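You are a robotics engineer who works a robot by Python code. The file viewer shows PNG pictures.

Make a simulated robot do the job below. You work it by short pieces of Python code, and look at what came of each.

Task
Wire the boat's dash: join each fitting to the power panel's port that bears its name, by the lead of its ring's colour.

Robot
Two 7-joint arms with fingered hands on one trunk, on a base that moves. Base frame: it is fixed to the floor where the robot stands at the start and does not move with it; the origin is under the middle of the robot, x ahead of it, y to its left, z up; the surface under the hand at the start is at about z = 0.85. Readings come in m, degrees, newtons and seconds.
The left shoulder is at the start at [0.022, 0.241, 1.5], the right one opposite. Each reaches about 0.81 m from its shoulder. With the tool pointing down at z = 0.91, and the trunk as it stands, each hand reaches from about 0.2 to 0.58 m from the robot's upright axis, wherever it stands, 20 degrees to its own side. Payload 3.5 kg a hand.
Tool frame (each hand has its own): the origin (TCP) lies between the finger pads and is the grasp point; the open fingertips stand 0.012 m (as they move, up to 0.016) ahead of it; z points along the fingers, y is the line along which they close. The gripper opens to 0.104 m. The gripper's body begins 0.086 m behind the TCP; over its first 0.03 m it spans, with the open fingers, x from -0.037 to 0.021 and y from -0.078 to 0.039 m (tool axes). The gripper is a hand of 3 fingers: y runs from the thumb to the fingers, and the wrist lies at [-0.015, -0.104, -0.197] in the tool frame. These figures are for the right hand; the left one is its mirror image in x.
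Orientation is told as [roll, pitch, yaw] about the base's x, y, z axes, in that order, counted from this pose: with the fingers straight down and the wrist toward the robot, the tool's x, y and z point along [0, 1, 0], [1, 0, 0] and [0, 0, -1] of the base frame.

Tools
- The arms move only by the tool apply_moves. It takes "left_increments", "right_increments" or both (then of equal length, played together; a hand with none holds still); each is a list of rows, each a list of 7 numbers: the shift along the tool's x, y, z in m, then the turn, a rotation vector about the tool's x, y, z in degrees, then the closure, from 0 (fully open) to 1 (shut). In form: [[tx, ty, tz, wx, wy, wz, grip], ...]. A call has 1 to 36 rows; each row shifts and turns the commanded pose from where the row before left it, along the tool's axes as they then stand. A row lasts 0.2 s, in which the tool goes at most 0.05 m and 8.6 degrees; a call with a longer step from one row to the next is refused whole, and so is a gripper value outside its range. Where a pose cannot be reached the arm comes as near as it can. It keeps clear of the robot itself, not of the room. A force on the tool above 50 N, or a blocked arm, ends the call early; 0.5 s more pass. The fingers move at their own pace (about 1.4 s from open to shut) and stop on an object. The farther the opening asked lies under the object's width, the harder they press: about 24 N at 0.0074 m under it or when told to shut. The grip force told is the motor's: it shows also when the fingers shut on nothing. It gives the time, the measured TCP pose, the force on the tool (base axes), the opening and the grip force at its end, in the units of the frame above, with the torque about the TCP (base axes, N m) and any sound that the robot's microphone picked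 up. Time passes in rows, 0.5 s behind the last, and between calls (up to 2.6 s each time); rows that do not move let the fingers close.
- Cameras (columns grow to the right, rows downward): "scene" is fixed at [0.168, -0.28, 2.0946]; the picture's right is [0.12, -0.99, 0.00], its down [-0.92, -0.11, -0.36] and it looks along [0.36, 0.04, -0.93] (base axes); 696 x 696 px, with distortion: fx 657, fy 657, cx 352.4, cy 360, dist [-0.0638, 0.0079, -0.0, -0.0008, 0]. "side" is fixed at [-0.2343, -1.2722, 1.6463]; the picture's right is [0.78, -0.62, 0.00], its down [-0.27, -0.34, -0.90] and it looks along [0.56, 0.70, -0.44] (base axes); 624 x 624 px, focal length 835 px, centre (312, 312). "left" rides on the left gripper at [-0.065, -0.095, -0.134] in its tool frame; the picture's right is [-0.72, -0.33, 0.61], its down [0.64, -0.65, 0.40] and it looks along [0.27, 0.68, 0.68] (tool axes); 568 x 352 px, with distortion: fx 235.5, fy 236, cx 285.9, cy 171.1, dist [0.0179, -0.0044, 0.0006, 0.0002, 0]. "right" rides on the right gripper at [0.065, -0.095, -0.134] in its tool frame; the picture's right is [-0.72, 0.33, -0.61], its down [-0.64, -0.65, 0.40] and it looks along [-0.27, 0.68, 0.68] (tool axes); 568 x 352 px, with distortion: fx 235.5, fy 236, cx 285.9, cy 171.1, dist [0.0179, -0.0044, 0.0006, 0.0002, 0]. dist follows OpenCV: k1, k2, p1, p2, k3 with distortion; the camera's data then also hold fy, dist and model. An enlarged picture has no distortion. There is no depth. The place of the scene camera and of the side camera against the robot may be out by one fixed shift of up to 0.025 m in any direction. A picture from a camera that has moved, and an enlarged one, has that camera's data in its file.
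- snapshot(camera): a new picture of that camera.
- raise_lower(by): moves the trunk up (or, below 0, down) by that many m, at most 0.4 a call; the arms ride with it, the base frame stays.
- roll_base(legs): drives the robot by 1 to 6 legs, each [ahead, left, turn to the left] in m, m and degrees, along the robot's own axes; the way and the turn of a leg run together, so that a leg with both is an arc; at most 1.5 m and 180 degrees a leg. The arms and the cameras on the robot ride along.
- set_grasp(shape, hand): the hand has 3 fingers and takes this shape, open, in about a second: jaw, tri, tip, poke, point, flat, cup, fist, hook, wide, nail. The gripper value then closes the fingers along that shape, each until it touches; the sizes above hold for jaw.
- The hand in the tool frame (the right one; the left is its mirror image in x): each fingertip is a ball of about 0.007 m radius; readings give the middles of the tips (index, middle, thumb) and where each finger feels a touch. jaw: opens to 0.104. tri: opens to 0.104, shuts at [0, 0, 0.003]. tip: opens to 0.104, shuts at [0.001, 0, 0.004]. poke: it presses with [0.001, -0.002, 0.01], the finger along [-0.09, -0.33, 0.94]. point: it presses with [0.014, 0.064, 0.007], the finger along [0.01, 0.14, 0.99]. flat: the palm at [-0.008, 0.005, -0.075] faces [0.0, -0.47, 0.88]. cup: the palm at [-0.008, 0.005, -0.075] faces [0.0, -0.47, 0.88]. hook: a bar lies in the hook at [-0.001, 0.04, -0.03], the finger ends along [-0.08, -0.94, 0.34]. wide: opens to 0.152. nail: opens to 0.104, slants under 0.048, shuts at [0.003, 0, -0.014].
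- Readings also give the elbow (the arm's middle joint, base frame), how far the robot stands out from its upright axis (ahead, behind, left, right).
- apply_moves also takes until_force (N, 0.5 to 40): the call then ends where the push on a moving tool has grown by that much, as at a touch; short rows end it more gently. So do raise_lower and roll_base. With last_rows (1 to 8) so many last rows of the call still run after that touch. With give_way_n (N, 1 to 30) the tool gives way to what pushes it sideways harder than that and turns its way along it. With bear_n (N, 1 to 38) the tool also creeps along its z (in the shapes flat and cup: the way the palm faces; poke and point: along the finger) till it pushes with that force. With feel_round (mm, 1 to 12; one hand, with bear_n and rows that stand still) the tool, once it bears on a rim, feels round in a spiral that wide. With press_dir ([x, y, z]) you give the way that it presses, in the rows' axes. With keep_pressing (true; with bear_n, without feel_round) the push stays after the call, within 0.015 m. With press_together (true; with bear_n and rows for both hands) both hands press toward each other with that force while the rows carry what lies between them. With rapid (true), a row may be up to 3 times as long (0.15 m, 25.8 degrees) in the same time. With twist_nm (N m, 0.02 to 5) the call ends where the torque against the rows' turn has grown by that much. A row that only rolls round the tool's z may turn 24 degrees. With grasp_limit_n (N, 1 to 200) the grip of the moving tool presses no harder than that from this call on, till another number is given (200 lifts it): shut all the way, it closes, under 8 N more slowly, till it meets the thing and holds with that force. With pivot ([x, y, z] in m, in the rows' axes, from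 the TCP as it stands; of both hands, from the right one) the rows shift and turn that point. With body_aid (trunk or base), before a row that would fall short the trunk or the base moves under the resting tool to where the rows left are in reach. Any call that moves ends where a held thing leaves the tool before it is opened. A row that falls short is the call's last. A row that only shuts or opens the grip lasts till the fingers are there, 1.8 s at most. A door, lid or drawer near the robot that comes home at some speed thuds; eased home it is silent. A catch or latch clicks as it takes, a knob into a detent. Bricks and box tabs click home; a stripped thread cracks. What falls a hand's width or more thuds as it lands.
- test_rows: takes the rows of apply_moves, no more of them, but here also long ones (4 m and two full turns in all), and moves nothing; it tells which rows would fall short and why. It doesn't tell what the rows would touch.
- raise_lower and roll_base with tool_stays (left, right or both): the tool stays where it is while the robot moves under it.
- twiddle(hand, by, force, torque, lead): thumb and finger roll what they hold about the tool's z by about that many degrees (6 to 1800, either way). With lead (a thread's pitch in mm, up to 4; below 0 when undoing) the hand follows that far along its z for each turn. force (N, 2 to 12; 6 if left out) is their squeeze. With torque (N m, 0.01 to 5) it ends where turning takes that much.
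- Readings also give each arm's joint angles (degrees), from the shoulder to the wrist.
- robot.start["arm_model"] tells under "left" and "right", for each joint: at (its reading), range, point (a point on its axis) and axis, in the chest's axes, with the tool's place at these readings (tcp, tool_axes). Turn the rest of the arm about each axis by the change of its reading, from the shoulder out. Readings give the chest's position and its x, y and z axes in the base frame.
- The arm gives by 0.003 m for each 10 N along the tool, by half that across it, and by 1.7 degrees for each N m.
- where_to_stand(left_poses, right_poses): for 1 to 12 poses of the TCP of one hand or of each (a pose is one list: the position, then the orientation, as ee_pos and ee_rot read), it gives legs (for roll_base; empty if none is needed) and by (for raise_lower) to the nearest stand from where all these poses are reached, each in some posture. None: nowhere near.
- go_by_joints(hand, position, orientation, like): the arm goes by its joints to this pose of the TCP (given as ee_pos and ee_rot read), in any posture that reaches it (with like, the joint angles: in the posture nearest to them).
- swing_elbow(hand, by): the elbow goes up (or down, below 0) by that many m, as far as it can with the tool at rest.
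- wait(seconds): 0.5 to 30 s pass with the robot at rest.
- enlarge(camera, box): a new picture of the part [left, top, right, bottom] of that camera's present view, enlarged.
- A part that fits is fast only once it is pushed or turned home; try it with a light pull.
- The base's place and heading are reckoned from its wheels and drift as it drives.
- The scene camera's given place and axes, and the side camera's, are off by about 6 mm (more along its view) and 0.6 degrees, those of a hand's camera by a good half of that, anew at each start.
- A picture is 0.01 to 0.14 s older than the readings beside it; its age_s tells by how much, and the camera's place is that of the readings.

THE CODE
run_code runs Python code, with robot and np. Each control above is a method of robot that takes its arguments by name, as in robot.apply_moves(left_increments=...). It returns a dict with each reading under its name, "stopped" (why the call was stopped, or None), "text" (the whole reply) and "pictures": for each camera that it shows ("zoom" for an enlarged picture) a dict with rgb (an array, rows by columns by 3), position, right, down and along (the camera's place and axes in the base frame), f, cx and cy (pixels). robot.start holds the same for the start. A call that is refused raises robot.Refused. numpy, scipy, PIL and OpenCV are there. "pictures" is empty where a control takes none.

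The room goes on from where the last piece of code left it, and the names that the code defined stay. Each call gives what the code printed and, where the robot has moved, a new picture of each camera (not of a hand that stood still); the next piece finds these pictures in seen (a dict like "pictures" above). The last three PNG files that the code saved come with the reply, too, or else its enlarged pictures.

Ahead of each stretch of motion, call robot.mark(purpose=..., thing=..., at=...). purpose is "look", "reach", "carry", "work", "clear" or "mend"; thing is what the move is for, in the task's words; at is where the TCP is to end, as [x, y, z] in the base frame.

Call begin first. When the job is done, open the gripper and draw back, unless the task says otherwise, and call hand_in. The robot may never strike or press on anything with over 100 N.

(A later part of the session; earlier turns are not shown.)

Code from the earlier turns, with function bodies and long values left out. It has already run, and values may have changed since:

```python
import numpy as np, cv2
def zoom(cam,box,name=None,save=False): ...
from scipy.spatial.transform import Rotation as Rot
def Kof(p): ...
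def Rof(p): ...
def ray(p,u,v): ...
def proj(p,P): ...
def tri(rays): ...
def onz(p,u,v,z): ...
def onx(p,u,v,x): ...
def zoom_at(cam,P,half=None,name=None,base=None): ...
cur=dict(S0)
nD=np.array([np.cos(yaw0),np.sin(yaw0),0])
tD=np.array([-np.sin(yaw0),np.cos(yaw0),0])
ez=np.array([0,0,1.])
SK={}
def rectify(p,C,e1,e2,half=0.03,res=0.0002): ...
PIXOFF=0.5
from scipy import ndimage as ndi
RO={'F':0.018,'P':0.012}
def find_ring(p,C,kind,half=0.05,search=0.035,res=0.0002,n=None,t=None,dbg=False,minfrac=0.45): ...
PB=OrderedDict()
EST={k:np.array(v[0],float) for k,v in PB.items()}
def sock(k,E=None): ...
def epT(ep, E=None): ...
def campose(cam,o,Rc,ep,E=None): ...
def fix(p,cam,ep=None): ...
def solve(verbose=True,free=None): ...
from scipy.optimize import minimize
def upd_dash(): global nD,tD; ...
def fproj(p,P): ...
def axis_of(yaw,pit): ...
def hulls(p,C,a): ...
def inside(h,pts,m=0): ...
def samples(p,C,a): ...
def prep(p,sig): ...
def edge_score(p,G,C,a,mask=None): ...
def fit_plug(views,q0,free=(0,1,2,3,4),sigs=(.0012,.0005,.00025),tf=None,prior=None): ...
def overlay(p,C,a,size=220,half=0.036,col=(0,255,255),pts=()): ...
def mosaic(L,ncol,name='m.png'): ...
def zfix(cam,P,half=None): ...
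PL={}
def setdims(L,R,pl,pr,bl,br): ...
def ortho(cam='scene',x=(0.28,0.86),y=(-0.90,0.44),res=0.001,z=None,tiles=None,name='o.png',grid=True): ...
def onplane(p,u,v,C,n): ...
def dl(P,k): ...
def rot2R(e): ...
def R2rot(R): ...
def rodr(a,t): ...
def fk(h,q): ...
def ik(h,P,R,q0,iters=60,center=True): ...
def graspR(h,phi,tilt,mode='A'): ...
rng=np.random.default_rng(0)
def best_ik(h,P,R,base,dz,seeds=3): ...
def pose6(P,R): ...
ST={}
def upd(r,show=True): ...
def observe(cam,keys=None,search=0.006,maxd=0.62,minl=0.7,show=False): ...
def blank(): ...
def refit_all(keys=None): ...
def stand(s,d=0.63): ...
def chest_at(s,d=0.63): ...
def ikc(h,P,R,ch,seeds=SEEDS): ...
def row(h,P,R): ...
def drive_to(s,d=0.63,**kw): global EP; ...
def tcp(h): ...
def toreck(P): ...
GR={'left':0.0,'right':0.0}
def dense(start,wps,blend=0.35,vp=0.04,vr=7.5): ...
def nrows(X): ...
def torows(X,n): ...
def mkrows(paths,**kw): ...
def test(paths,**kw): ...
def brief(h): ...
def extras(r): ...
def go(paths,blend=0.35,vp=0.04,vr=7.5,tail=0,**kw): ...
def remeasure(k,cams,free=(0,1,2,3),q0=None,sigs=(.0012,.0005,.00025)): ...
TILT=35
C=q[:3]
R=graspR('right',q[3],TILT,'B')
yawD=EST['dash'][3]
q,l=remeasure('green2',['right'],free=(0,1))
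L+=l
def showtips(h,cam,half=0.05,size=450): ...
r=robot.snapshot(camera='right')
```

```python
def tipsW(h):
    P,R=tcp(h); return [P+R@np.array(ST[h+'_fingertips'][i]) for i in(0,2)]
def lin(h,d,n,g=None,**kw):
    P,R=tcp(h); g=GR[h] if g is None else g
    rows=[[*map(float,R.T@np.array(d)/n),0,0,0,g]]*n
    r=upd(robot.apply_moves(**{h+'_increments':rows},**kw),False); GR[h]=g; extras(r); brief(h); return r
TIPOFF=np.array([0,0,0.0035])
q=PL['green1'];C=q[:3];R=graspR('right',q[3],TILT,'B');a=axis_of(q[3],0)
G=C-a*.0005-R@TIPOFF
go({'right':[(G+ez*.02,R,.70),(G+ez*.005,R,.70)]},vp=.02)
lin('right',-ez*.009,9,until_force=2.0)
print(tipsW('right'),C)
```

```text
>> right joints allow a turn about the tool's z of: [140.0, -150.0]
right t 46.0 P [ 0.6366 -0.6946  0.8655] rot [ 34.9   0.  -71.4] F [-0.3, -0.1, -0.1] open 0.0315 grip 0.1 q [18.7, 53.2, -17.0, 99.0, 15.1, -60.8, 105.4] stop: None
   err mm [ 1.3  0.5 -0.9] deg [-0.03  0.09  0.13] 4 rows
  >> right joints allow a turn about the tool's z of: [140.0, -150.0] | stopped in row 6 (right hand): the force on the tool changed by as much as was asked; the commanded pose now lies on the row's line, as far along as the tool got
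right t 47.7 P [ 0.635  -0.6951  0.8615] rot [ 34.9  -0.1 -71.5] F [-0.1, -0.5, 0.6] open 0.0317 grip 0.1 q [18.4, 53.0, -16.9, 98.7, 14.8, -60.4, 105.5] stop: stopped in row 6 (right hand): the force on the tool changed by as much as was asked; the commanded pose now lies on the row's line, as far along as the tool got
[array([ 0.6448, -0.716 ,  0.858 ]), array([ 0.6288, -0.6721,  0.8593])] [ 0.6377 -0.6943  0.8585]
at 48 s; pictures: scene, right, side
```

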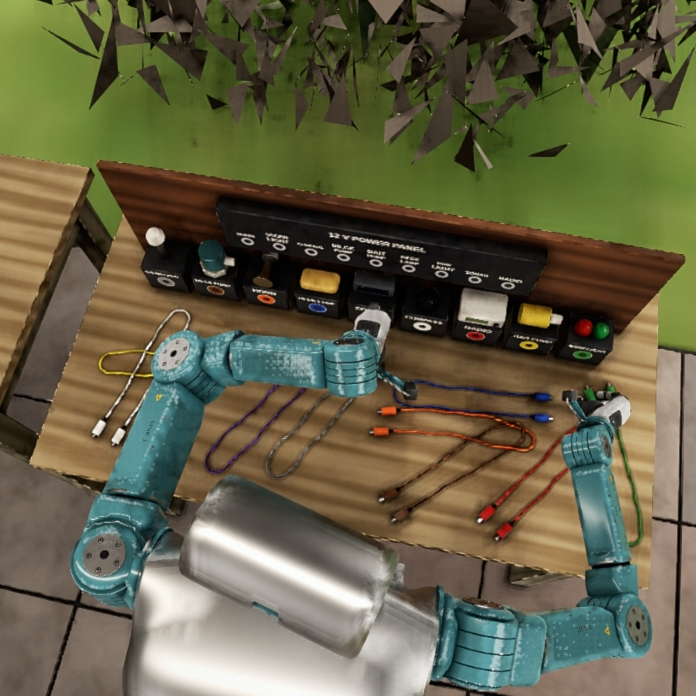

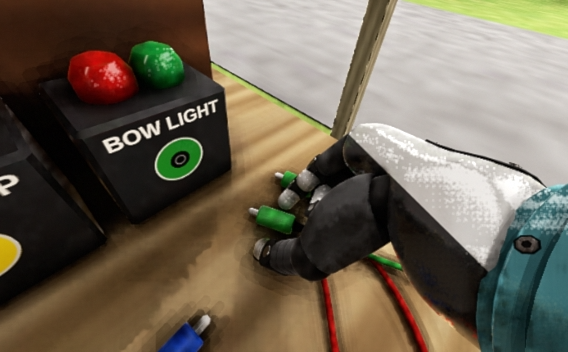

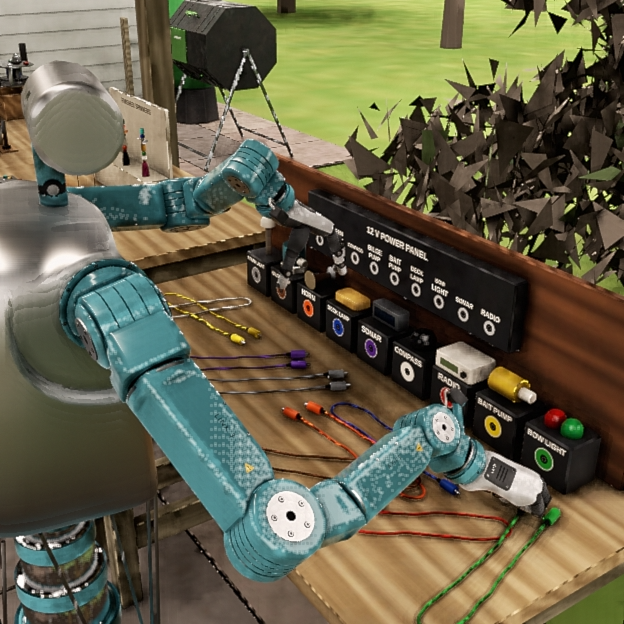

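```python
r=upd(robot.apply_moves(right_increments=[[0,0,0,0,0,0,1.0]],grasp_limit_n=18),False);GR['right']=1.0
extras(r);brief('right');print(r['text'])
cur['right']=robot.snapshot(camera='right')['pictures']['right']
L=[]
q,l=remeasure('green1',['right','scene'],free=(0,1,2,3,4));L+=l
mosaic(L+[showtips('right','right',.04,300),showtips('right','scene',.04,300)],4)
```

```text
>> left_mean force: [-0.01, 0.29, 0.16] | right_mean force: [-0.21, -0.04, 0.33] | right_touch: [-, -, [-0.0058, -0.0196, 0.0111]] | right joints allow a turn about the tool's z of: [140.0, -150.0]
right t 48.5 P [ 0.6341 -0.6951  0.8613] rot [ 34.9  -0.1 -71.5] F [0.8, 0.4, 1.1] open 0.0151 grip 0.1 q [18.3, 52.9, -16.9, 98.9, 14.6, -60.6, 105.6] stop: None
time: 48.5
left_ee_pos: [0.5919, -0.2605, 1.0912]
left_ee_rot: [0.1, -0.1, -4.9]
left_wrist_force: [1.3, -0.2, 0.4]
left_mean force: [-0.01, 0.29, 0.16]
left_torque: [0.02, -0.01, 0.01]
left_opening: 0.1034
left_grip_force: 0.1
left_shape: jaw
left_fingertips: [[-0.0062, 0.0583, 0.003], [0.011, 0.0596, 0.0041], [0.0002, -0.0597, 0.0018]]
left_joint angles: [87.5, 3.4, -63.0, 102.7, 43.9, -115.1, 76.7]
left_elbow: [0.5087, 0.0122, 1.1611]
right_ee_pos: [0.6375, -0.6961, 0.8613]
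right_ee_rot: [34.9, -0.1, -71.4]
right_wrist_force: [0.8, 0.4, 1.1]
right_mean force: [-0.21, -0.04, 0.33]
right_torque: [0.0, -0.01, 0.02]
right_opening: 0.0151
right_grip_force: 0.1
right_shape: tip
right_fingertips: [[-0.0003, 0.0135, 0.0054], [-0.0088, -0.0042, -0.0465], [-0.0001, -0.0182, 0.003]]
right_touch: [-, -, [-0.0058, -0.0196, 0.0111]]
right_joint angles: [18.3, 52.9, -16.9, 98.9, 14.6, -60.6, 105.6]
right_elbow: [0.2089, -0.6713, 1.0207]
right joints allow a turn about the tool's z of: [140.0, -150.0]
trunk travel left (down, up): [-0.297, 0.457]
robot x, y, heading: [0.1193, -0.1903, -5.0]
stands out: [0.577, 0.24, 0.306, 0.549]
chest position: [0.1681, -0.1907, 1.2039]
chest axes: [[0.9877, -0.0869, -0.1297], [0.0877, 0.9962, 0.0], [0.1292, -0.0113, 0.9916]]
green1 ['right', 'scene'] [ 0.6429 -0.6963  0.8508] [30.5 -6.9] score 0.13 moved mm [ 5.2 -2.  -7.7]
at 49 s; pictures: scene, right, side, m.png
```

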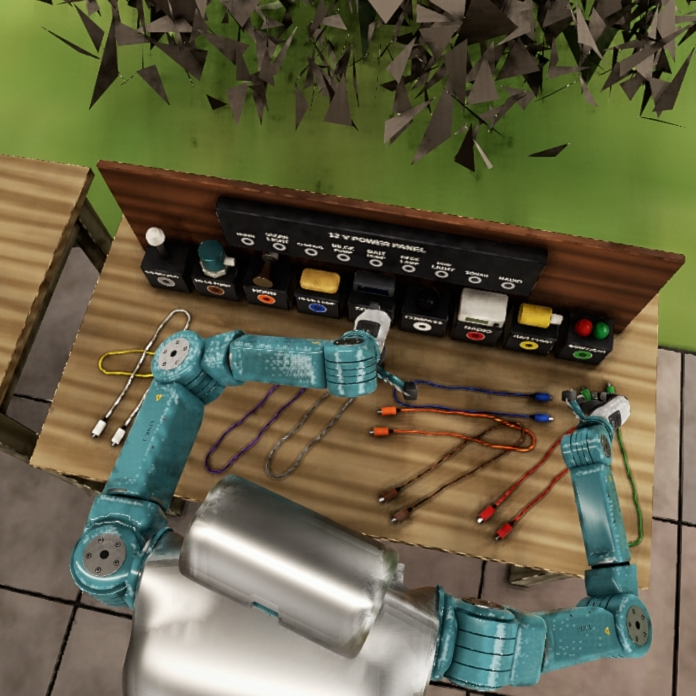

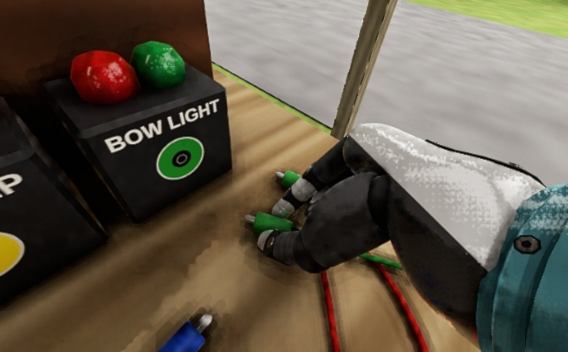

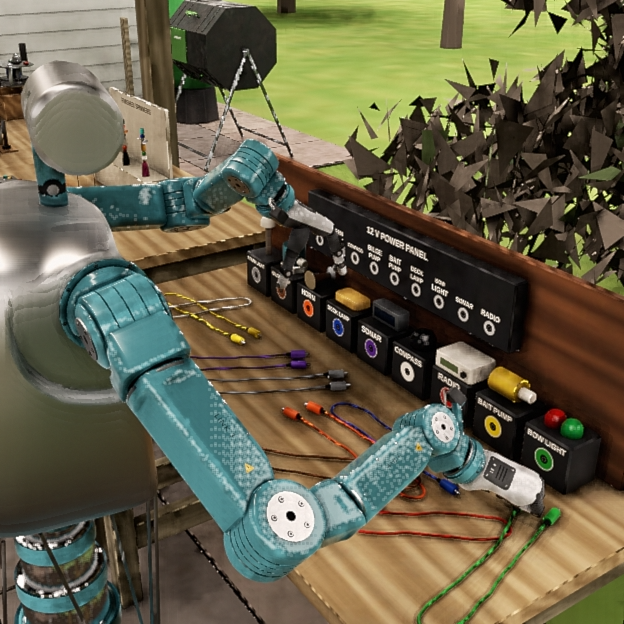

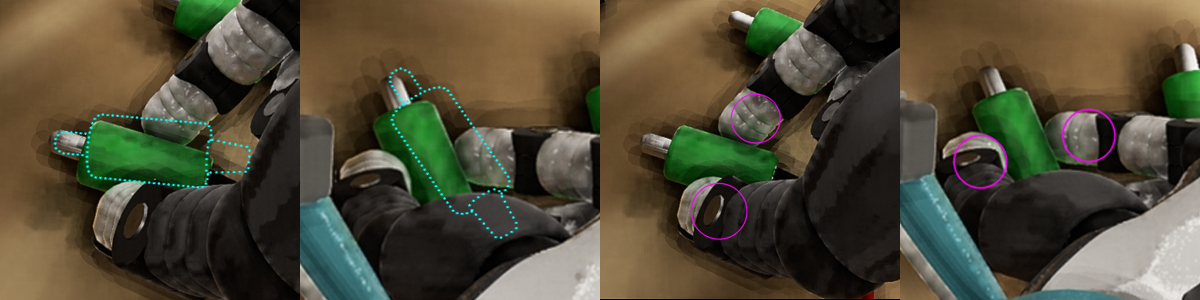

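```python
r=upd(robot.wait(seconds=0.5),False);extras(r);brief('right');print(r['right_fingertips'])
cur['right']=robot.snapshot(camera='right')['pictures']['right']
mosaic([showtips('right','right',.04,500),showtips('right','scene',.04,500)],2)
```

```text
>> left_mean force: [0.15, 0.05, -0.04] | right_mean force: [0.17, 0.25, 0.62] | right_touch: [[0.0012, 0.0041, 0.0042], -, [0.0001, -0.0103, 0.0044]]
right t 49.2 P [ 0.634  -0.6951  0.861 ] rot [ 34.9  -0.1 -71.5] F [-0.1, -0.5, 0.5] open 0.0117 grip 7.7 q [18.3, 52.9, -17.0, 98.9, 14.6, -60.6, 105.6] stop: None
[[0.0013, 0.0082, 0.0043], [-0.0094, -0.0044, -0.0495], [0.0001, -0.016, 0.0021]]
at 49 s; pictures: scene, side, m.png
```

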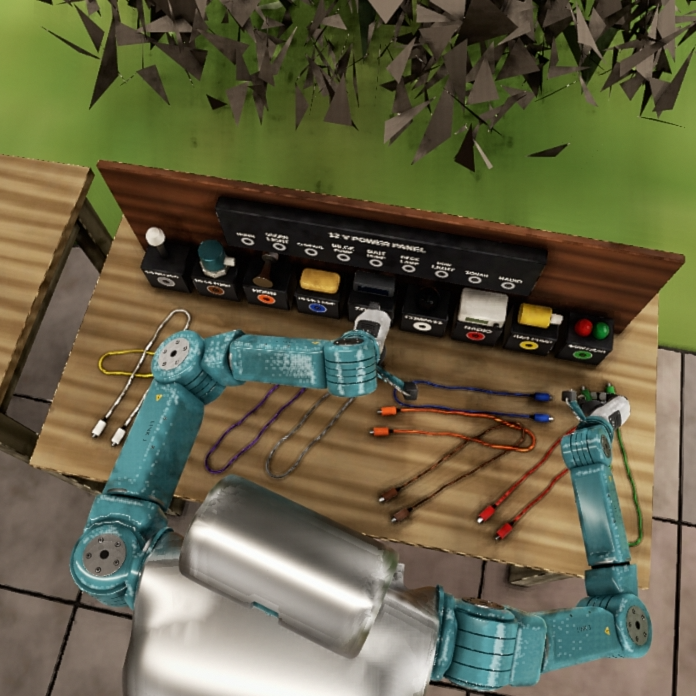

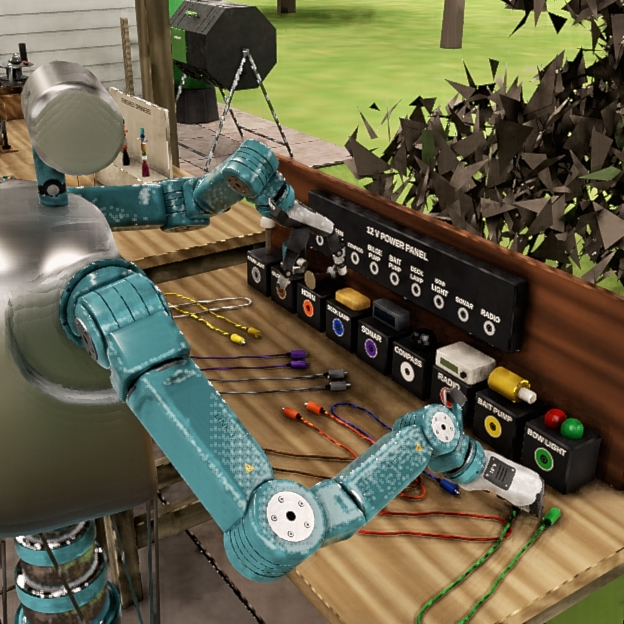

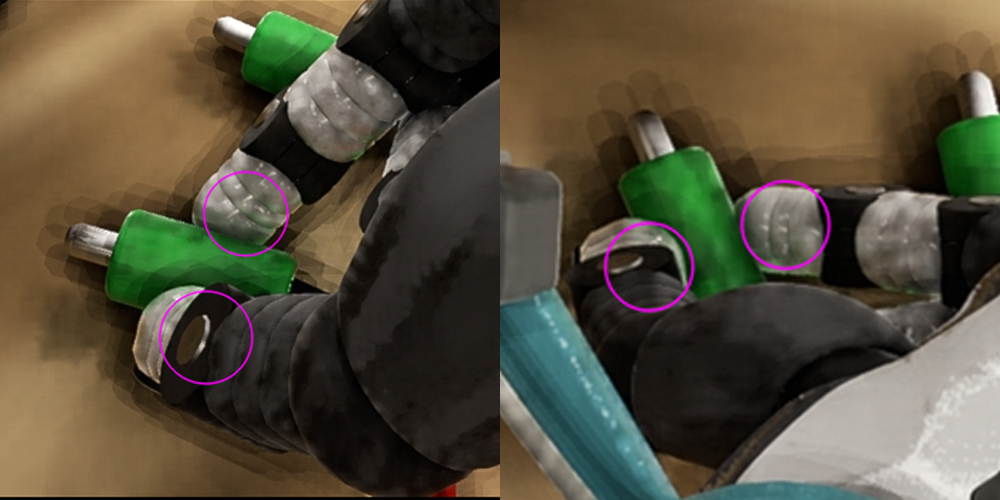

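```python
HOLD={}
def nominal_hold(h,mode,tilt):
    R=graspR(h,0,tilt,mode); return dict(c=np.array([0.0006*(1 if h=='right' else -1),-0.003,0.0043]),a=R.T@np.array([1.,0,0]),mode=mode,tilt=tilt)
def align(a,b):
    v=np.cross(a,b); s=np.linalg.norm(v); return Rot.from_rotvec(v/(s+1e-12)*np.arctan2(s,a@b)).as_matrix()
def ins_pose(h,k,gap,roll=0):
    H=HOLD[h]; R=graspR(h,yawD,H['tilt'],H['mode']); R=Rot.from_rotvec(nD*np.radians(roll)).as_matrix()@align(R@H['a'],nD)@R
    return SK[k]-nD*(gap+0.023)-R@H['c'],R
HOLD['right']=nominal_hold('right','B',35)
P,R=tcp('right'); P2,R2=ins_pose('right','FBOW',0.011)
robot.mark(purpose='carry',thing='green lead to bow light',at=toreck(P2))
r=go({'right':[(P+ez*.03,R,1.),(P2,R2,1.)]},vp=.018,vr=5,tail=1)
cur['right']=robot.snapshot(camera='right')['pictures']['right']
```

```text
>> right_touch: [[-0.0008, 0.0042, 0.0036], -, [-0.0007, -0.0092, 0.0038]] | right joints allow a turn about the tool's z of: [140.0, -360.0]
right t 51.5 P [ 0.673  -0.6699  0.8979] rot [ 34.7  -0.2 -95.2] F [-0.2, 0.3, -0.4] open 0.0118 grip 8.0 q [36.1, 36.3, -23.1, 93.6, -2.9, -89.5, 116.6] stop: None
   err mm [ 0.3 -0.5  1.7] deg [-0.17  0.32 -0.19] 10 rows
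at 52 s; pictures: scene, right, side
```

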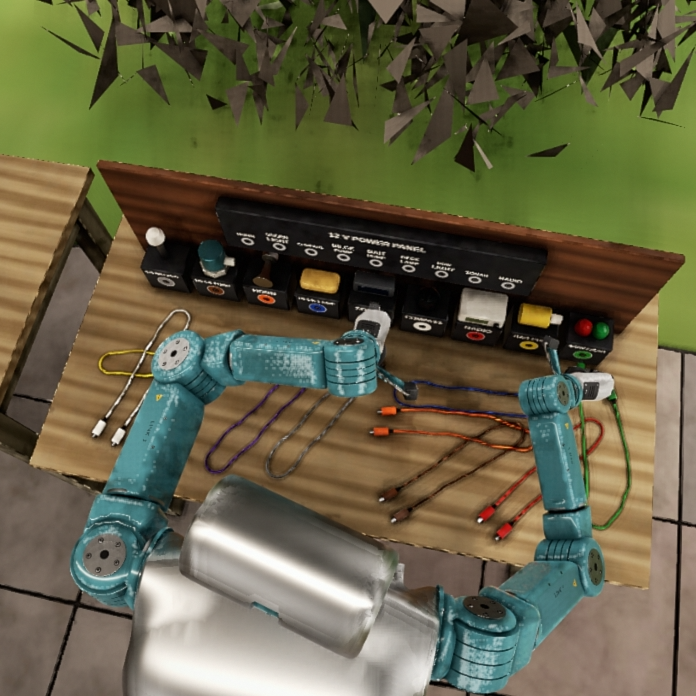

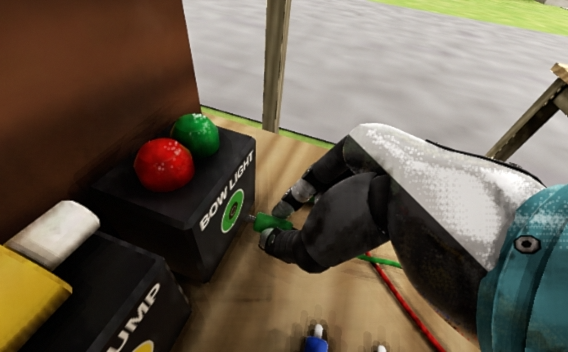

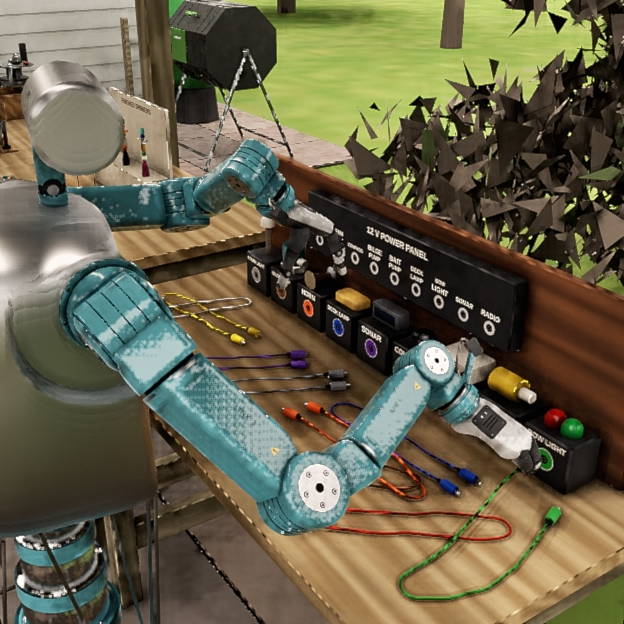

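```python
for c in seen: cur[c]=seen[c]
def touch(h):
    t=ST.get(h+'_touch'); return t
print(repr(touch('right')))
def zview(c,P,half=0.04):
    base=fix(cur[c],c); dz=(P-base['position'])@base['along']; H,W=base['rgb'].shape[:2]
    return zfix(c,P,min(W/2-1,max(W/12,half*base['f']/dz*W/H)))
def inhand(h,cams,k=None,c0=None,name='m.png',sigs=(.0012,.0005,.00025),wprior=1.0):
    P,R=tcp(h); H=HOLD[h]; C=P+R@H['c']; a=R@H['a']
    vs=[zview(c,C+a*.015) for c in cams]
    q0=np.r_[C,np.arctan2(a[1],a[0]),np.arcsin(a[2])]
    ct=H['c'] if c0 is None else c0; y=R[:,1]; up=np.cross(a,y)
    def prior(q):
        d=q[:3]-(P+R@ct); ax=axis_of(q[3],q[4])
        return wprior*0.004*((d@y/.001)**2+(d@up/.001)**2+(d@a/.004)**2+(ax@y/.06)**2+(ax@up/.1)**2)
    q,s=fit_plug(vs,q0,prior=prior,sigs=sigs); C=q[:3]; a=axis_of(*q[3:])
    H['c']=R.T@(C-P); H['a']=R.T@a
    print('in hand c mm',np.round(H['c']*1000,1),'tilt',round(np.degrees(np.arctan2(H['a'][2],abs(H['a'][0]))),1),'skew',round(np.degrees(np.arcsin(H['a'][1])),1),'score',round(s,2))
    if k:
        d=C+a*.023-SK[k]; print('pin tip - socket (n,t,z) mm',np.round(np.array([d@nD,d@tD,d[2]])*1000,1),'axis yaw,pitch off',np.round(np.degrees([q[3]-yawD,q[4]]),1))
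    mosaic([overlay(v,C,a,size=450,half=.045,pts=[SK[k]] if k else ()) for v in vs],len(vs),name)
    return vs
observe('right',['FBOW'],search=.005,minl=.5)
vs=inhand('right',['right','scene','side'],'FBOW')
```

```text
[[-0.0008, 0.0042, 0.0036], None, [-0.0007, -0.0092, 0.0038]]
right {}
in hand c mm [ 0.7 -5.3  6.9] tilt 38.5 skew 0.3 score 0.12
pin tip - socket (n,t,z) mm [-9.2  1.6 -2. ] axis yaw,pitch off [-0.5 -3.8]
at 52 s; pictures: m.png
```

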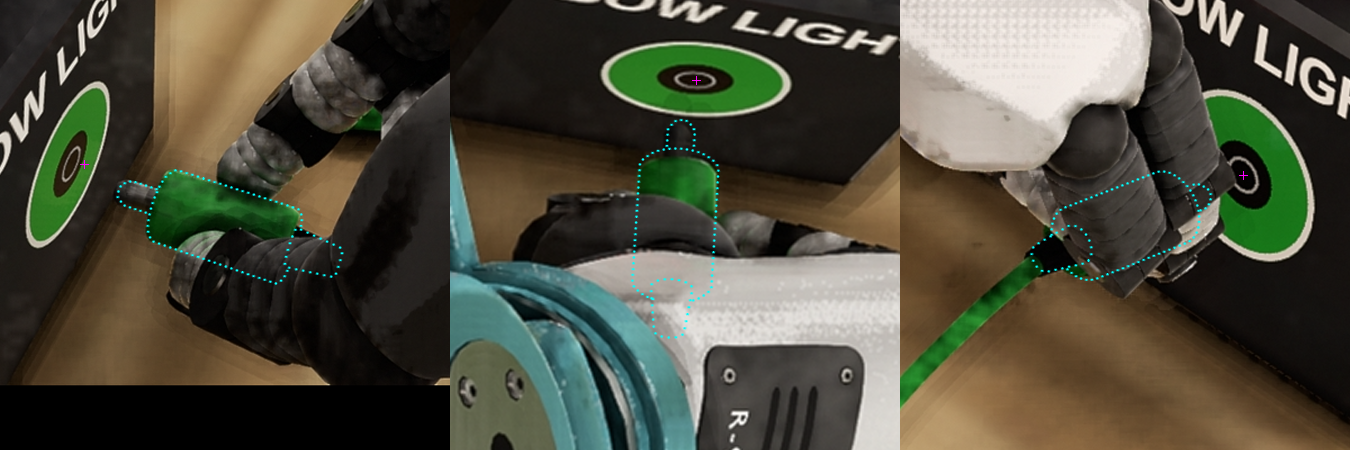

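```python
observe('right',['FBOW'],search=.014,minl=.5)
solve();upd_dash();yawD=EST['dash'][3]
HOLD['right']=nominal_hold('right','B',35); HOLD['right']['c']=np.array([0,-.0028,.004])
vs=inhand('right',['right','scene','side'],'FBOW')
```

```text
right {'FBOW': (5.0, 6.8, 16.98)}
dash [ 749.8 -241.   890.4  -88.6] +- [1.1 0.9 1.7 2.4]
geo [108.   62.   50.   -0.1 132.9] +- [0.  0.  0.2 0.1 0.1]
common [ 9.7  5.8 -2.1] +- [3.6 3.5 4.1]
scene [ -0.6  -2.2  -2.9  -5.7  -1.1 -18.5] +- [3.1 3.2 3.9 1.8 1.3 2.2]
side [-0.4  2.3  0.8 -4.5 -5.  -1. ] +- [3.2 3.2 3.8 1.2 2.3 1.7]
right [-1.7 -2.1 -2.  -5.1  0.3  2.1] +- [0.8 1.  1.8 1.8 1.5 1.7]
left [ 4.4 -0.4  5.6 -2.1  5.7 -2.9] +- [1.4 0.8 1.6 1.8 1.4 1.7]
ep1 [-2.8  2.2 -2.1] +- [0.7 1.  1.4]
[('right', 0, 17, np.float64(0.51)), ('left', 0, 16, np.float64(0.72)), ('right', 0, 4, np.float64(0.51)), ('right', 0, 2, np.float64(0.4)), ('left', 0, 6, np.float64(0.58)), ('left', 0, 2, np.float64(0.33)), ('right', 1, 2, np.float64(0.26)), ('right', 1, 1, np.float64(0.11)), ('left', 1, 3, np.float64(0.42)), ('left', 1, 7, np.float64(0.41)), ('right', 1, 1, np.float64(0.94)), ('right', 1, 1, np.float64(0.69))]
in hand c mm [ 0.6 -4.4  7.3] tilt 32.6 skew -3.0 score 0.15
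pin tip - socket (n,t,z) mm [-11.4   3.6   2.7] axis yaw,pitch off [2.8 2. ]
at 52 s; pictures: m.png
```

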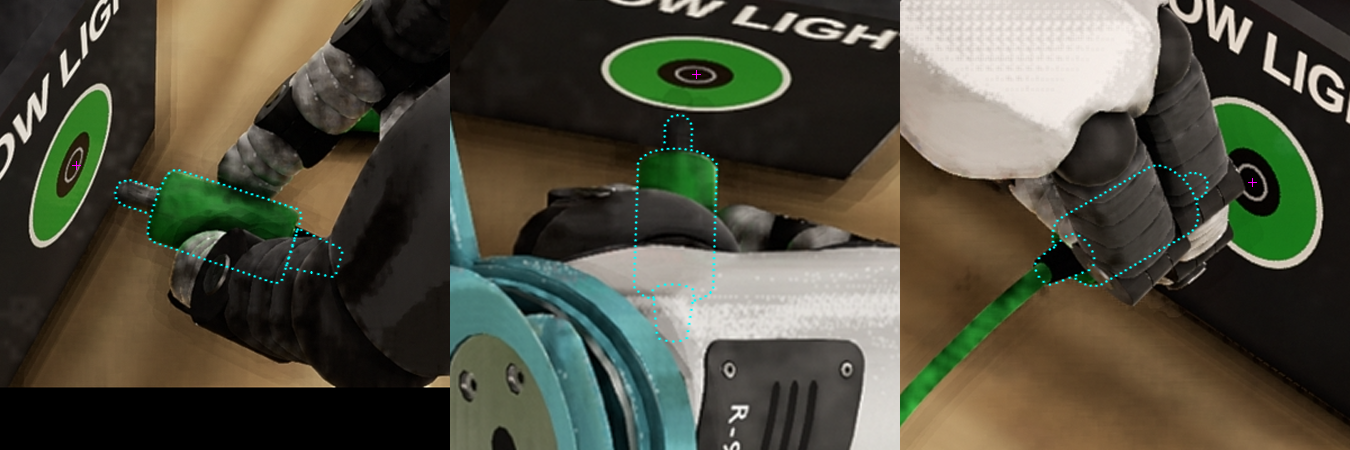

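```python
PB['dash']=([0.749,-0.241,0.8915,np.radians(-5)],[.05,.05,.0008,.1])
solve(False);upd_dash();yawD=EST['dash'][3];print(EST['dash'],EST['right']*1000,EST['ep1']*1000)
GAM=(255*(np.arange(256)/255)**0.55).astype(np.uint8)
def bright(p): q=dict(p);q['rgb']=GAM[p['rgb']];return q
def ring_shift(p,k,search=0.003):
    # image-space fit of the socket's rings; returns the camera moved so that the socket projects where it is seen
    G=prep(p,1.2);C=SK[k]; th=np.linspace(0,2*np.pi,60,endpoint=False); rs=[RO[k[0]],0.0072]+([0.0165] if k[0]=='F' else [])
    ring=np.outer(np.cos(th),tD)+np.outer(np.sin(th),ez); tang=np.outer(-np.sin(th),tD)+np.outer(np.cos(th),ez)
    pts=np.vstack([fproj(p,C+r*ring) for r in rs]); t=np.vstack([fproj(p,C+r*ring+1e-4*tang) for r in rs])-pts; t/=np.linalg.norm(t,axis=1,keepdims=True)
    n=np.c_[t[:,1],-t[:,0]]; n*=np.sign(((pts-fproj(p,C))*n).sum(1))[:,None]
    sg=np.concatenate([np.full(60,s) for s in [-1,1,1][:len(rs)]])
    Zc=(C-p['position'])@p['along']; px=p['f']/Zc
    def sc(d):
        x=pts[:,0]+d[0]-PIXOFF;y=pts[:,1]+d[1]-PIXOFF
        g=(ndi.map_coordinates(G[...,0],[y,x],order=1)*n[:,0]+ndi.map_coordinates(G[...,3],[y,x],order=1)*n[:,1])*sg
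        return (g/(np.abs(g)+60)).mean()
    g=np.arange(-search*px,search*px,1.0); best=max(((sc((a,b)),a,b) for a in g for b in g))
    s=minimize(lambda d:-sc(d),best[1:],method='Nelder-Mead',options=dict(initial_simplex=np.array(best[1:])+np.array([[0,0],[.7,0],[0,.7]]),xatol=.05))
    sh=-(s.x[0]*p['right']+s.x[1]*p['down'])/px
    q=dict(p); 
    if -s.fun>0.15: q['position']=p['position']+sh
    return q,sh,-s.fun
def inhand(h,cams,k=None,name='m.png',sigs=(.0008,.0004,.0002),wprior=1.0,nstart=5,half=.036,reg=None):
    P,R=tcp(h); H=HOLD[h]; C=P+R@H['c']; a=R@H['a']
    vs=[zview(c,C+a*.015) for c in cams]
    if k:
        for i,c in enumerate(cams):
            if reg is not None and c not in reg: continue
            vs[i],sh,s=ring_shift(vs[i],k,.004 if c in('left','right') else .001); print(' reg',c,np.round(sh*1000,1),round(s,2))
    vs=[bright(v) for v in vs]
    q0=np.r_[C,np.arctan2(a[1],a[0]),np.arcsin(a[2])]
    y=R[:,1]; up=np.cross(a,y); C0=C.copy()
    def prior(q):
        d=q[:3]-C0; ax=axis_of(q[3],q[4])
        return wprior*0.004*((d@y/.002)**2+(d@up/.002)**2+(d@a/.004)**2+(ax@y/.06)**2+(ax@up/.08)**2)
    res=[]
    for i in range(nstart):
        qq=q0+(i>0)*rng.normal(size=5)*[.001,.001,.001,.04,.04]
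        q,s=fit_plug(vs,qq,prior=prior,sigs=sigs); res.append((s,q))
    res.sort(key=lambda t:-t[0])
    for s,q in res[:3]:
        d=q[:3]+axis_of(*q[3:])*.023-(SK[k] if k else 0); print('  %.3f'%s,'tip-socket (n,t,z)',np.round(np.array([d@nD,d@tD,d[2]])*1000,1),'yaw,pitch off',np.round(np.degrees([q[3]-yawD,q[4]]),1))
    s,q=res[0]; C=q[:3]; a=axis_of(*q[3:])
    H['c']=R.T@(C-P); H['a']=R.T@a
    print('in hand c mm',np.round(H['c']*1000,1),'tilt',round(np.degrees(np.arctan2(H['a'][2],abs(H['a'][0]))),1),'skew',round(np.degrees(np.arcsin(H['a'][1])),1))
    out=[]
    for v in vs:
        im=overlay(v,C,a,size=560,half=.05,pts=[SK[k]] if k else ()) 
        out.append(im)
    mosaic(out,len(vs),name)
    return vs
vs=inhand('right',['right','scene','side'],'FBOW')
```

```text
[ 0.7496 -0.2408  0.8913 -0.0887] [-1.4626 -2.4656 -2.8797 -5.0447  0.1344  1.9411] [-2.7803  2.1866 -2.0665]
 reg right [-0.8 -0.1  0. ] 0.57
 reg scene [-0.1 -0.2 -0.1] 0.57
 reg side [-0.1  0.  -0.1] 0.45
  0.171 tip-socket (n,t,z) [-11.9   3.5   2.6] yaw,pitch off [2.8 1.7]
  0.170 tip-socket (n,t,z) [-12.    3.5   2.8] yaw,pitch off [2.7 2.1]
  0.170 tip-socket (n,t,z) [-12.    3.5   2.8] yaw,pitch off [2.7 2. ]
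in hand c mm [ 0.5 -4.5  6. ] tilt 33.0 skew -2.9
at 52 s; pictures: m.png
```

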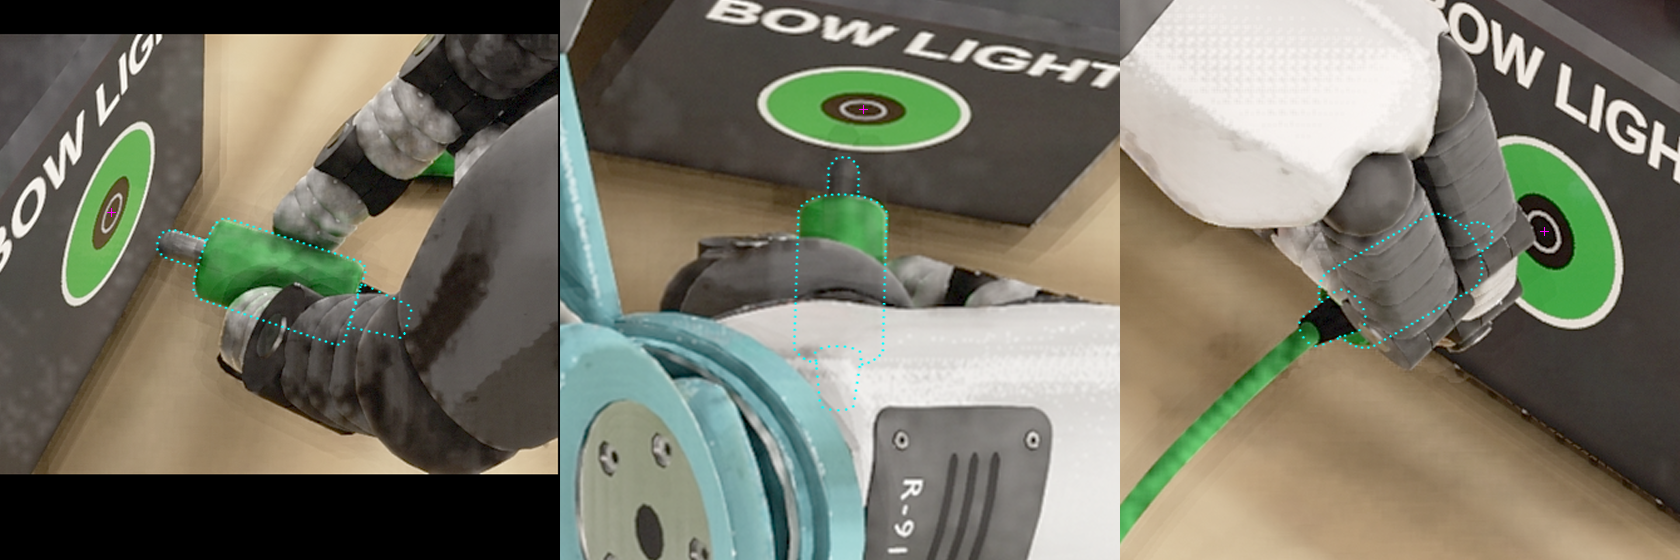

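```python
def aim(h,k,gap):
    P,R=tcp(h); H=HOLD[h]; R2=align(R@H['a'],nD)@R
    return SK[k]-nD*(gap+0.023)-R2@H['c'],R2
P2,R2=aim('right','FBOW',0.003)
robot.mark(purpose='work',thing='green plug into bow light',at=toreck(P2+nD*.012))
go({'right':[(P2,R2,1.)]},vp=.005,vr=2,tail=1)
for c in ['right','scene','side']: cur[c]=robot.snapshot(camera=c)['pictures'][c]
vs=inhand('right',['right','scene','side'],'FBOW',nstart=3)
```

```text
>> right_touch: [[0.0005, 0.0044, 0.0038], -, [0.0002, -0.0096, 0.0036]] | right joints allow a turn about the tool's z of: [120.0, -360.0]
right t 52.8 P [ 0.6814 -0.6712  0.8956] rot [ 33.4   0.  -97.7] F [-0.7, 1.1, -0.8] open 0.0118 grip 8.2 q [39.3, 33.9, -23.9, 89.0, -4.1, -90.9, 116.6] stop: None
   err mm [ 0.3  1.6 -0.5] deg [ 0.19 -0.42  0.28] 5 rows
 reg right [ 0.1  0.2 -0.2] 0.41
 reg scene [-0.1 -0.2 -0. ] 0.53
 reg side [-0.1  0.1 -0.1] 0.3
  0.167 tip-socket (n,t,z) [-2.9  0.5  0.1] yaw,pitch off [0.2 0.3]
  0.166 tip-socket (n,t,z) [-2.9  0.4  0.1] yaw,pitch off [0.2 0.3]
  0.149 tip-socket (n,t,z) [-3.1  1.4  2. ] yaw,pitch off [1.3 3.1]
in hand c mm [ 0.7 -3.3  5.7] tilt 33.1 skew -2.8
at 53 s; pictures: scene, right, side, m.png
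```

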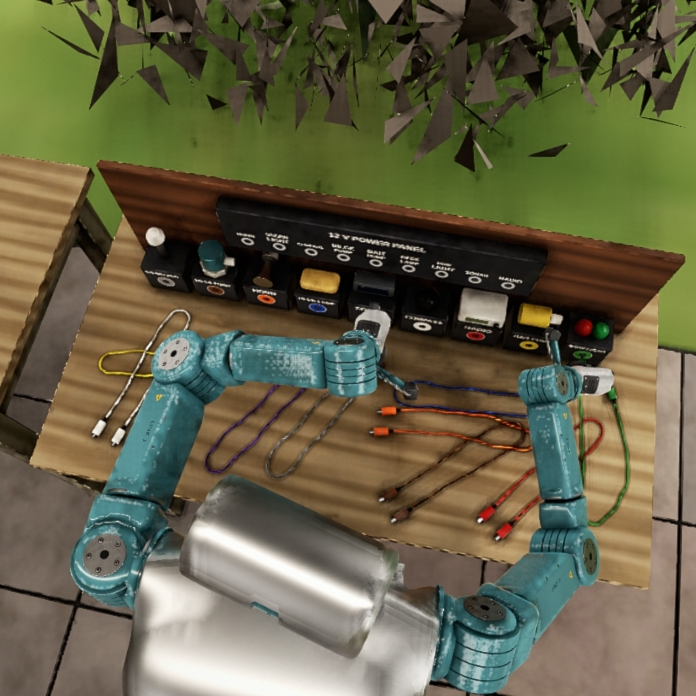

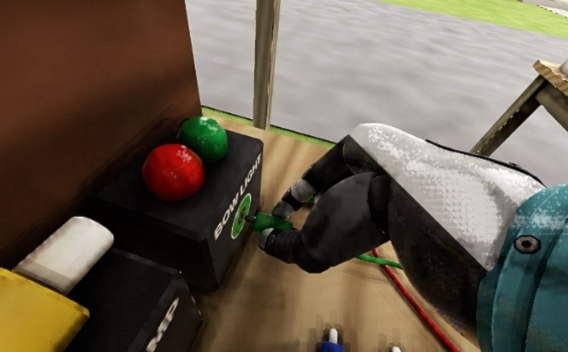

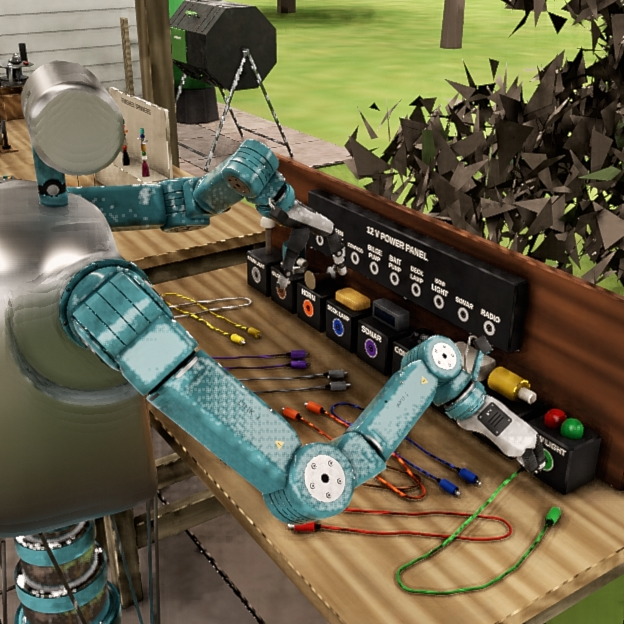

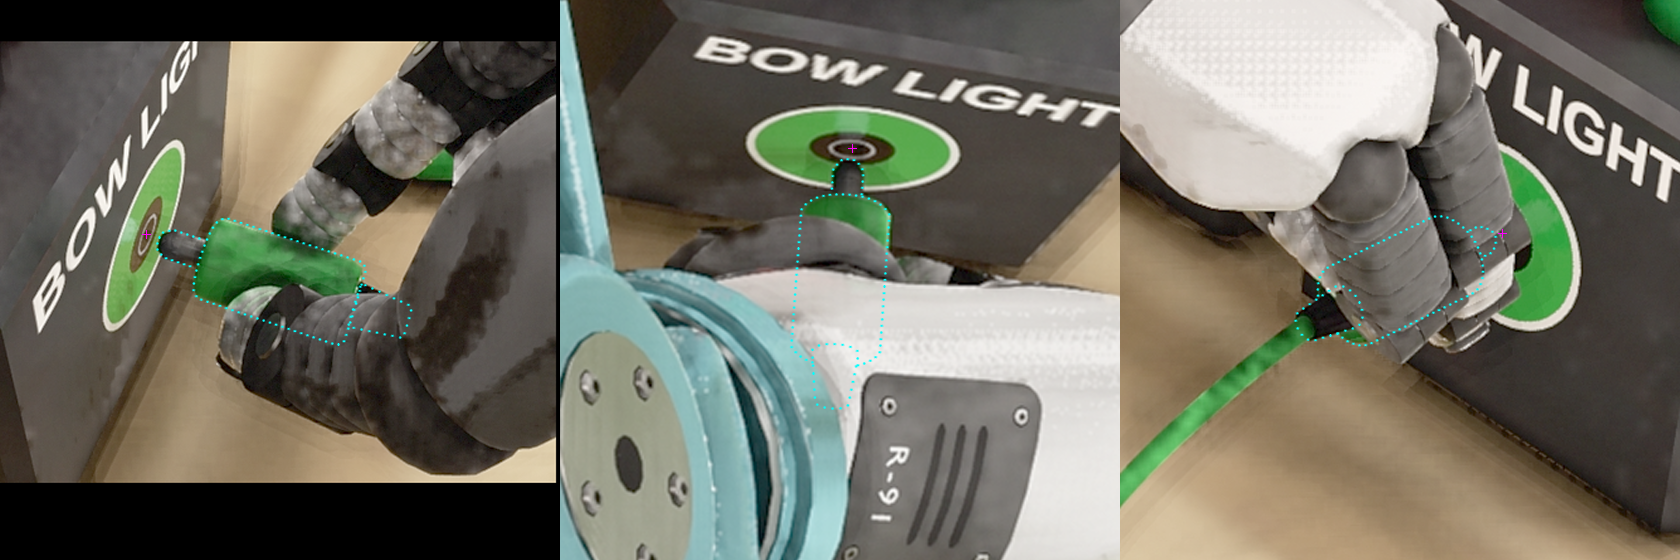

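```python
def snap(cams=('right','scene','side')):
    for c in cams: cur[c]=robot.snapshot(camera=c)['pictures'][c]
P0,_=tcp('right')
r=lin('right',nD*.0165-tD*.0005,11,until_force=9)
print('went',(tcp('right')[0]-P0)@nD)
snap()
vs=inhand('right',['right','scene','side'],'FBOW',nstart=3,reg=[])
```

```text
>> right_touch: [[-0.0004, 0.0052, 0.0038], -, [-0.0013, -0.0091, 0.003]] | right joints allow a turn about the tool's z of: [110.0, -360.0] | stopped in row 10 (right hand): the force on the tool changed by as much as was asked; the commanded pose now lies on the row's line, as far along as the tool got
right t 55.5 P [ 0.6898 -0.6744  0.8965] rot [ 33.2  -0.2 -97.9] F [-3.1, -0.2, 0.5] open 0.0118 grip 18.0 q [41.4, 33.7, -25.5, 86.1, -3.7, -90.0, 117.1] stop: stopped in row 10 (right hand): the force on the tool changed by as much as was asked; the commanded pose now lies on the row's line, as far along as the tool got
went 0.008645481795951059
  0.146 tip-socket (n,t,z) [ 5.1 -0.5 -0.8] yaw,pitch off [3.2 0.2]
  0.145 tip-socket (n,t,z) [ 5.1 -0.6 -0.7] yaw,pitch off [2.5 0.7]
  0.123 tip-socket (n,t,z) [5.  1.4 2.7] yaw,pitch off [5.3 6.2]
in hand c mm [-0.8 -3.5  6.7] tilt 33.0 skew -6.1
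at 56 s; pictures: scene, right, side, m.png
```

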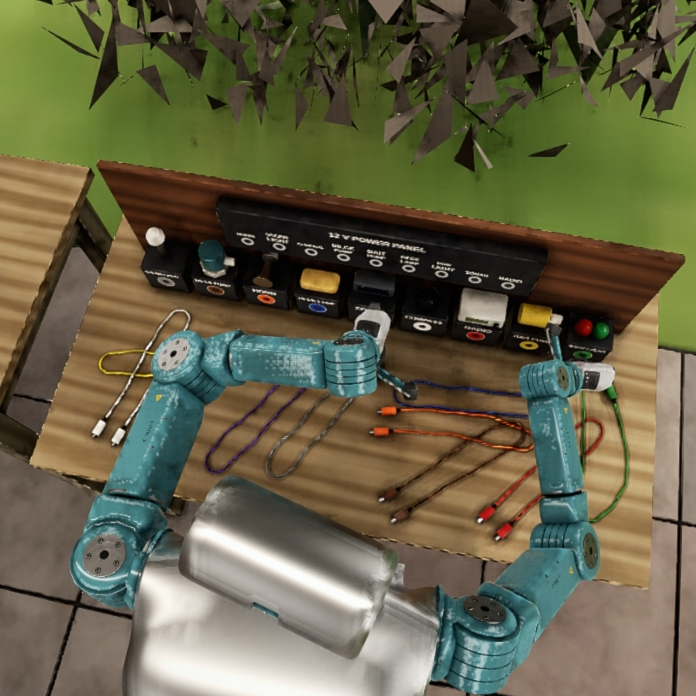

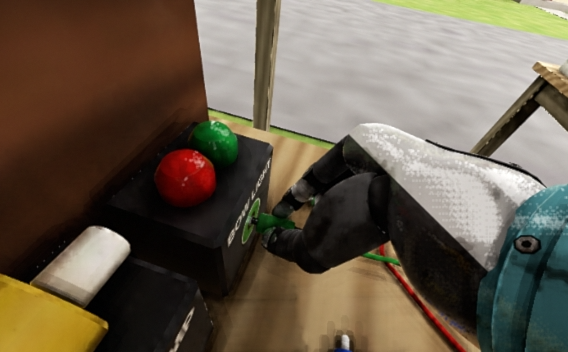

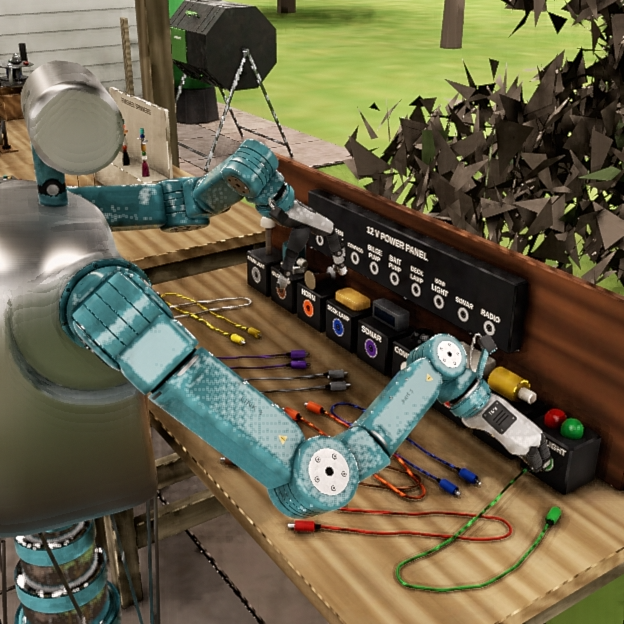

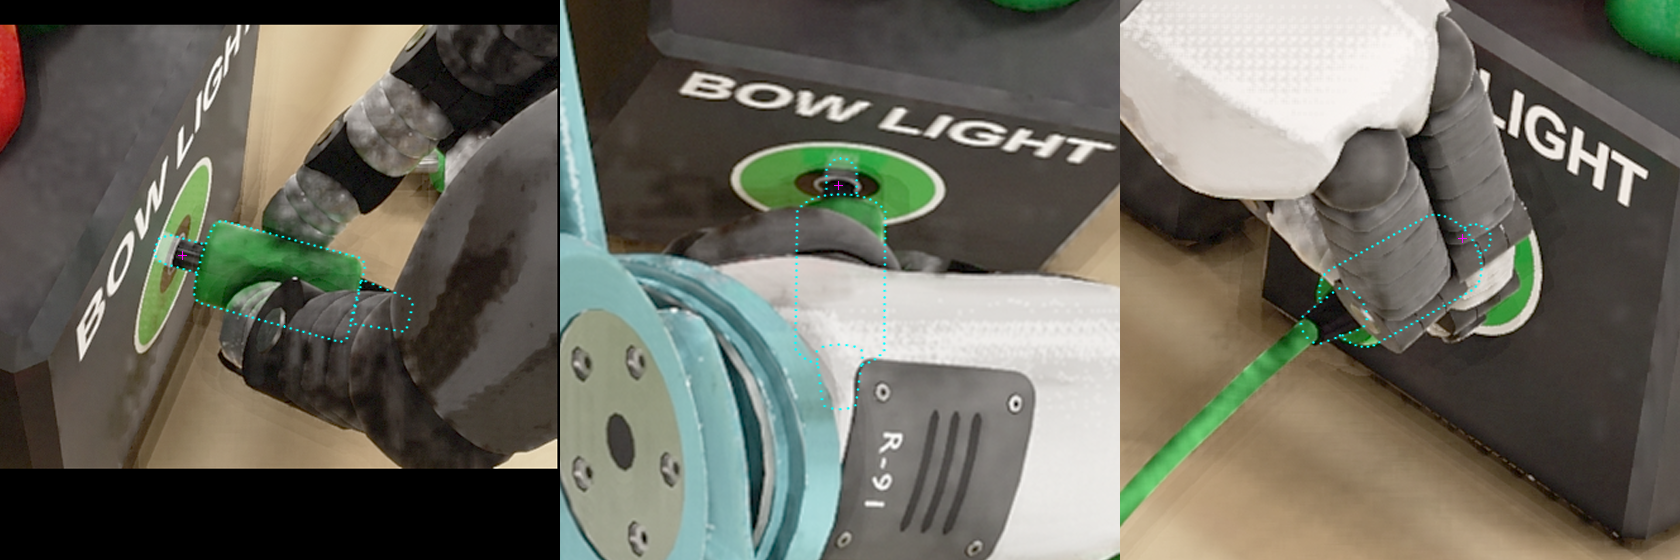

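```python
P0,_=tcp('right')
r=lin('right',nD*.010+tD*.0012,8,until_force=14,grasp_limit_n=24)
print('went',(tcp('right')[0]-P0)@nD, r['right_torque'])
snap()
vs=inhand('right',['right','scene','side'],'FBOW',nstart=3,reg=[])
```

```text
>> right_touch: [[0.0, 0.0057, 0.0039], -, [-0.0018, -0.009, 0.0026]] | right joints allow a turn about the tool's z of: [110.0, -360.0] | stopped in row 8 (right hand): the force on the tool changed by as much as was asked; the commanded pose now lies on the row's line, as far along as the tool got
right t 57.8 P [ 0.6904 -0.6745  0.8971] rot [ 32.9  -0.3 -98.2] F [-5.9, 1.3, 2.6] open 0.009 grip 24.2 q [42.2, 33.0, -25.6, 84.9, -4.0, -90.3, 116.6] stop: stopped in row 8 (right hand): the force on the tool changed by as much as was asked; the commanded pose now lies on the row's line, as far along as the tool got
went 0.0006064043329030789 [0.0, -0.03, -0.01]
  0.134 tip-socket (n,t,z) [ 6.5 -0.9 -2.3] yaw,pitch off [ 2.3 -0.5]
  0.133 tip-socket (n,t,z) [ 6.4 -1.  -2.4] yaw,pitch off [ 2.1 -0.7]
  0.106 tip-socket (n,t,z) [6.8 0.9 0.5] yaw,pitch off [ 3.  -0.7]
in hand c mm [-1.  -3.7  8.7] tilt 33.4 skew -5.4
at 58 s; pictures: scene, side, m.png
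```

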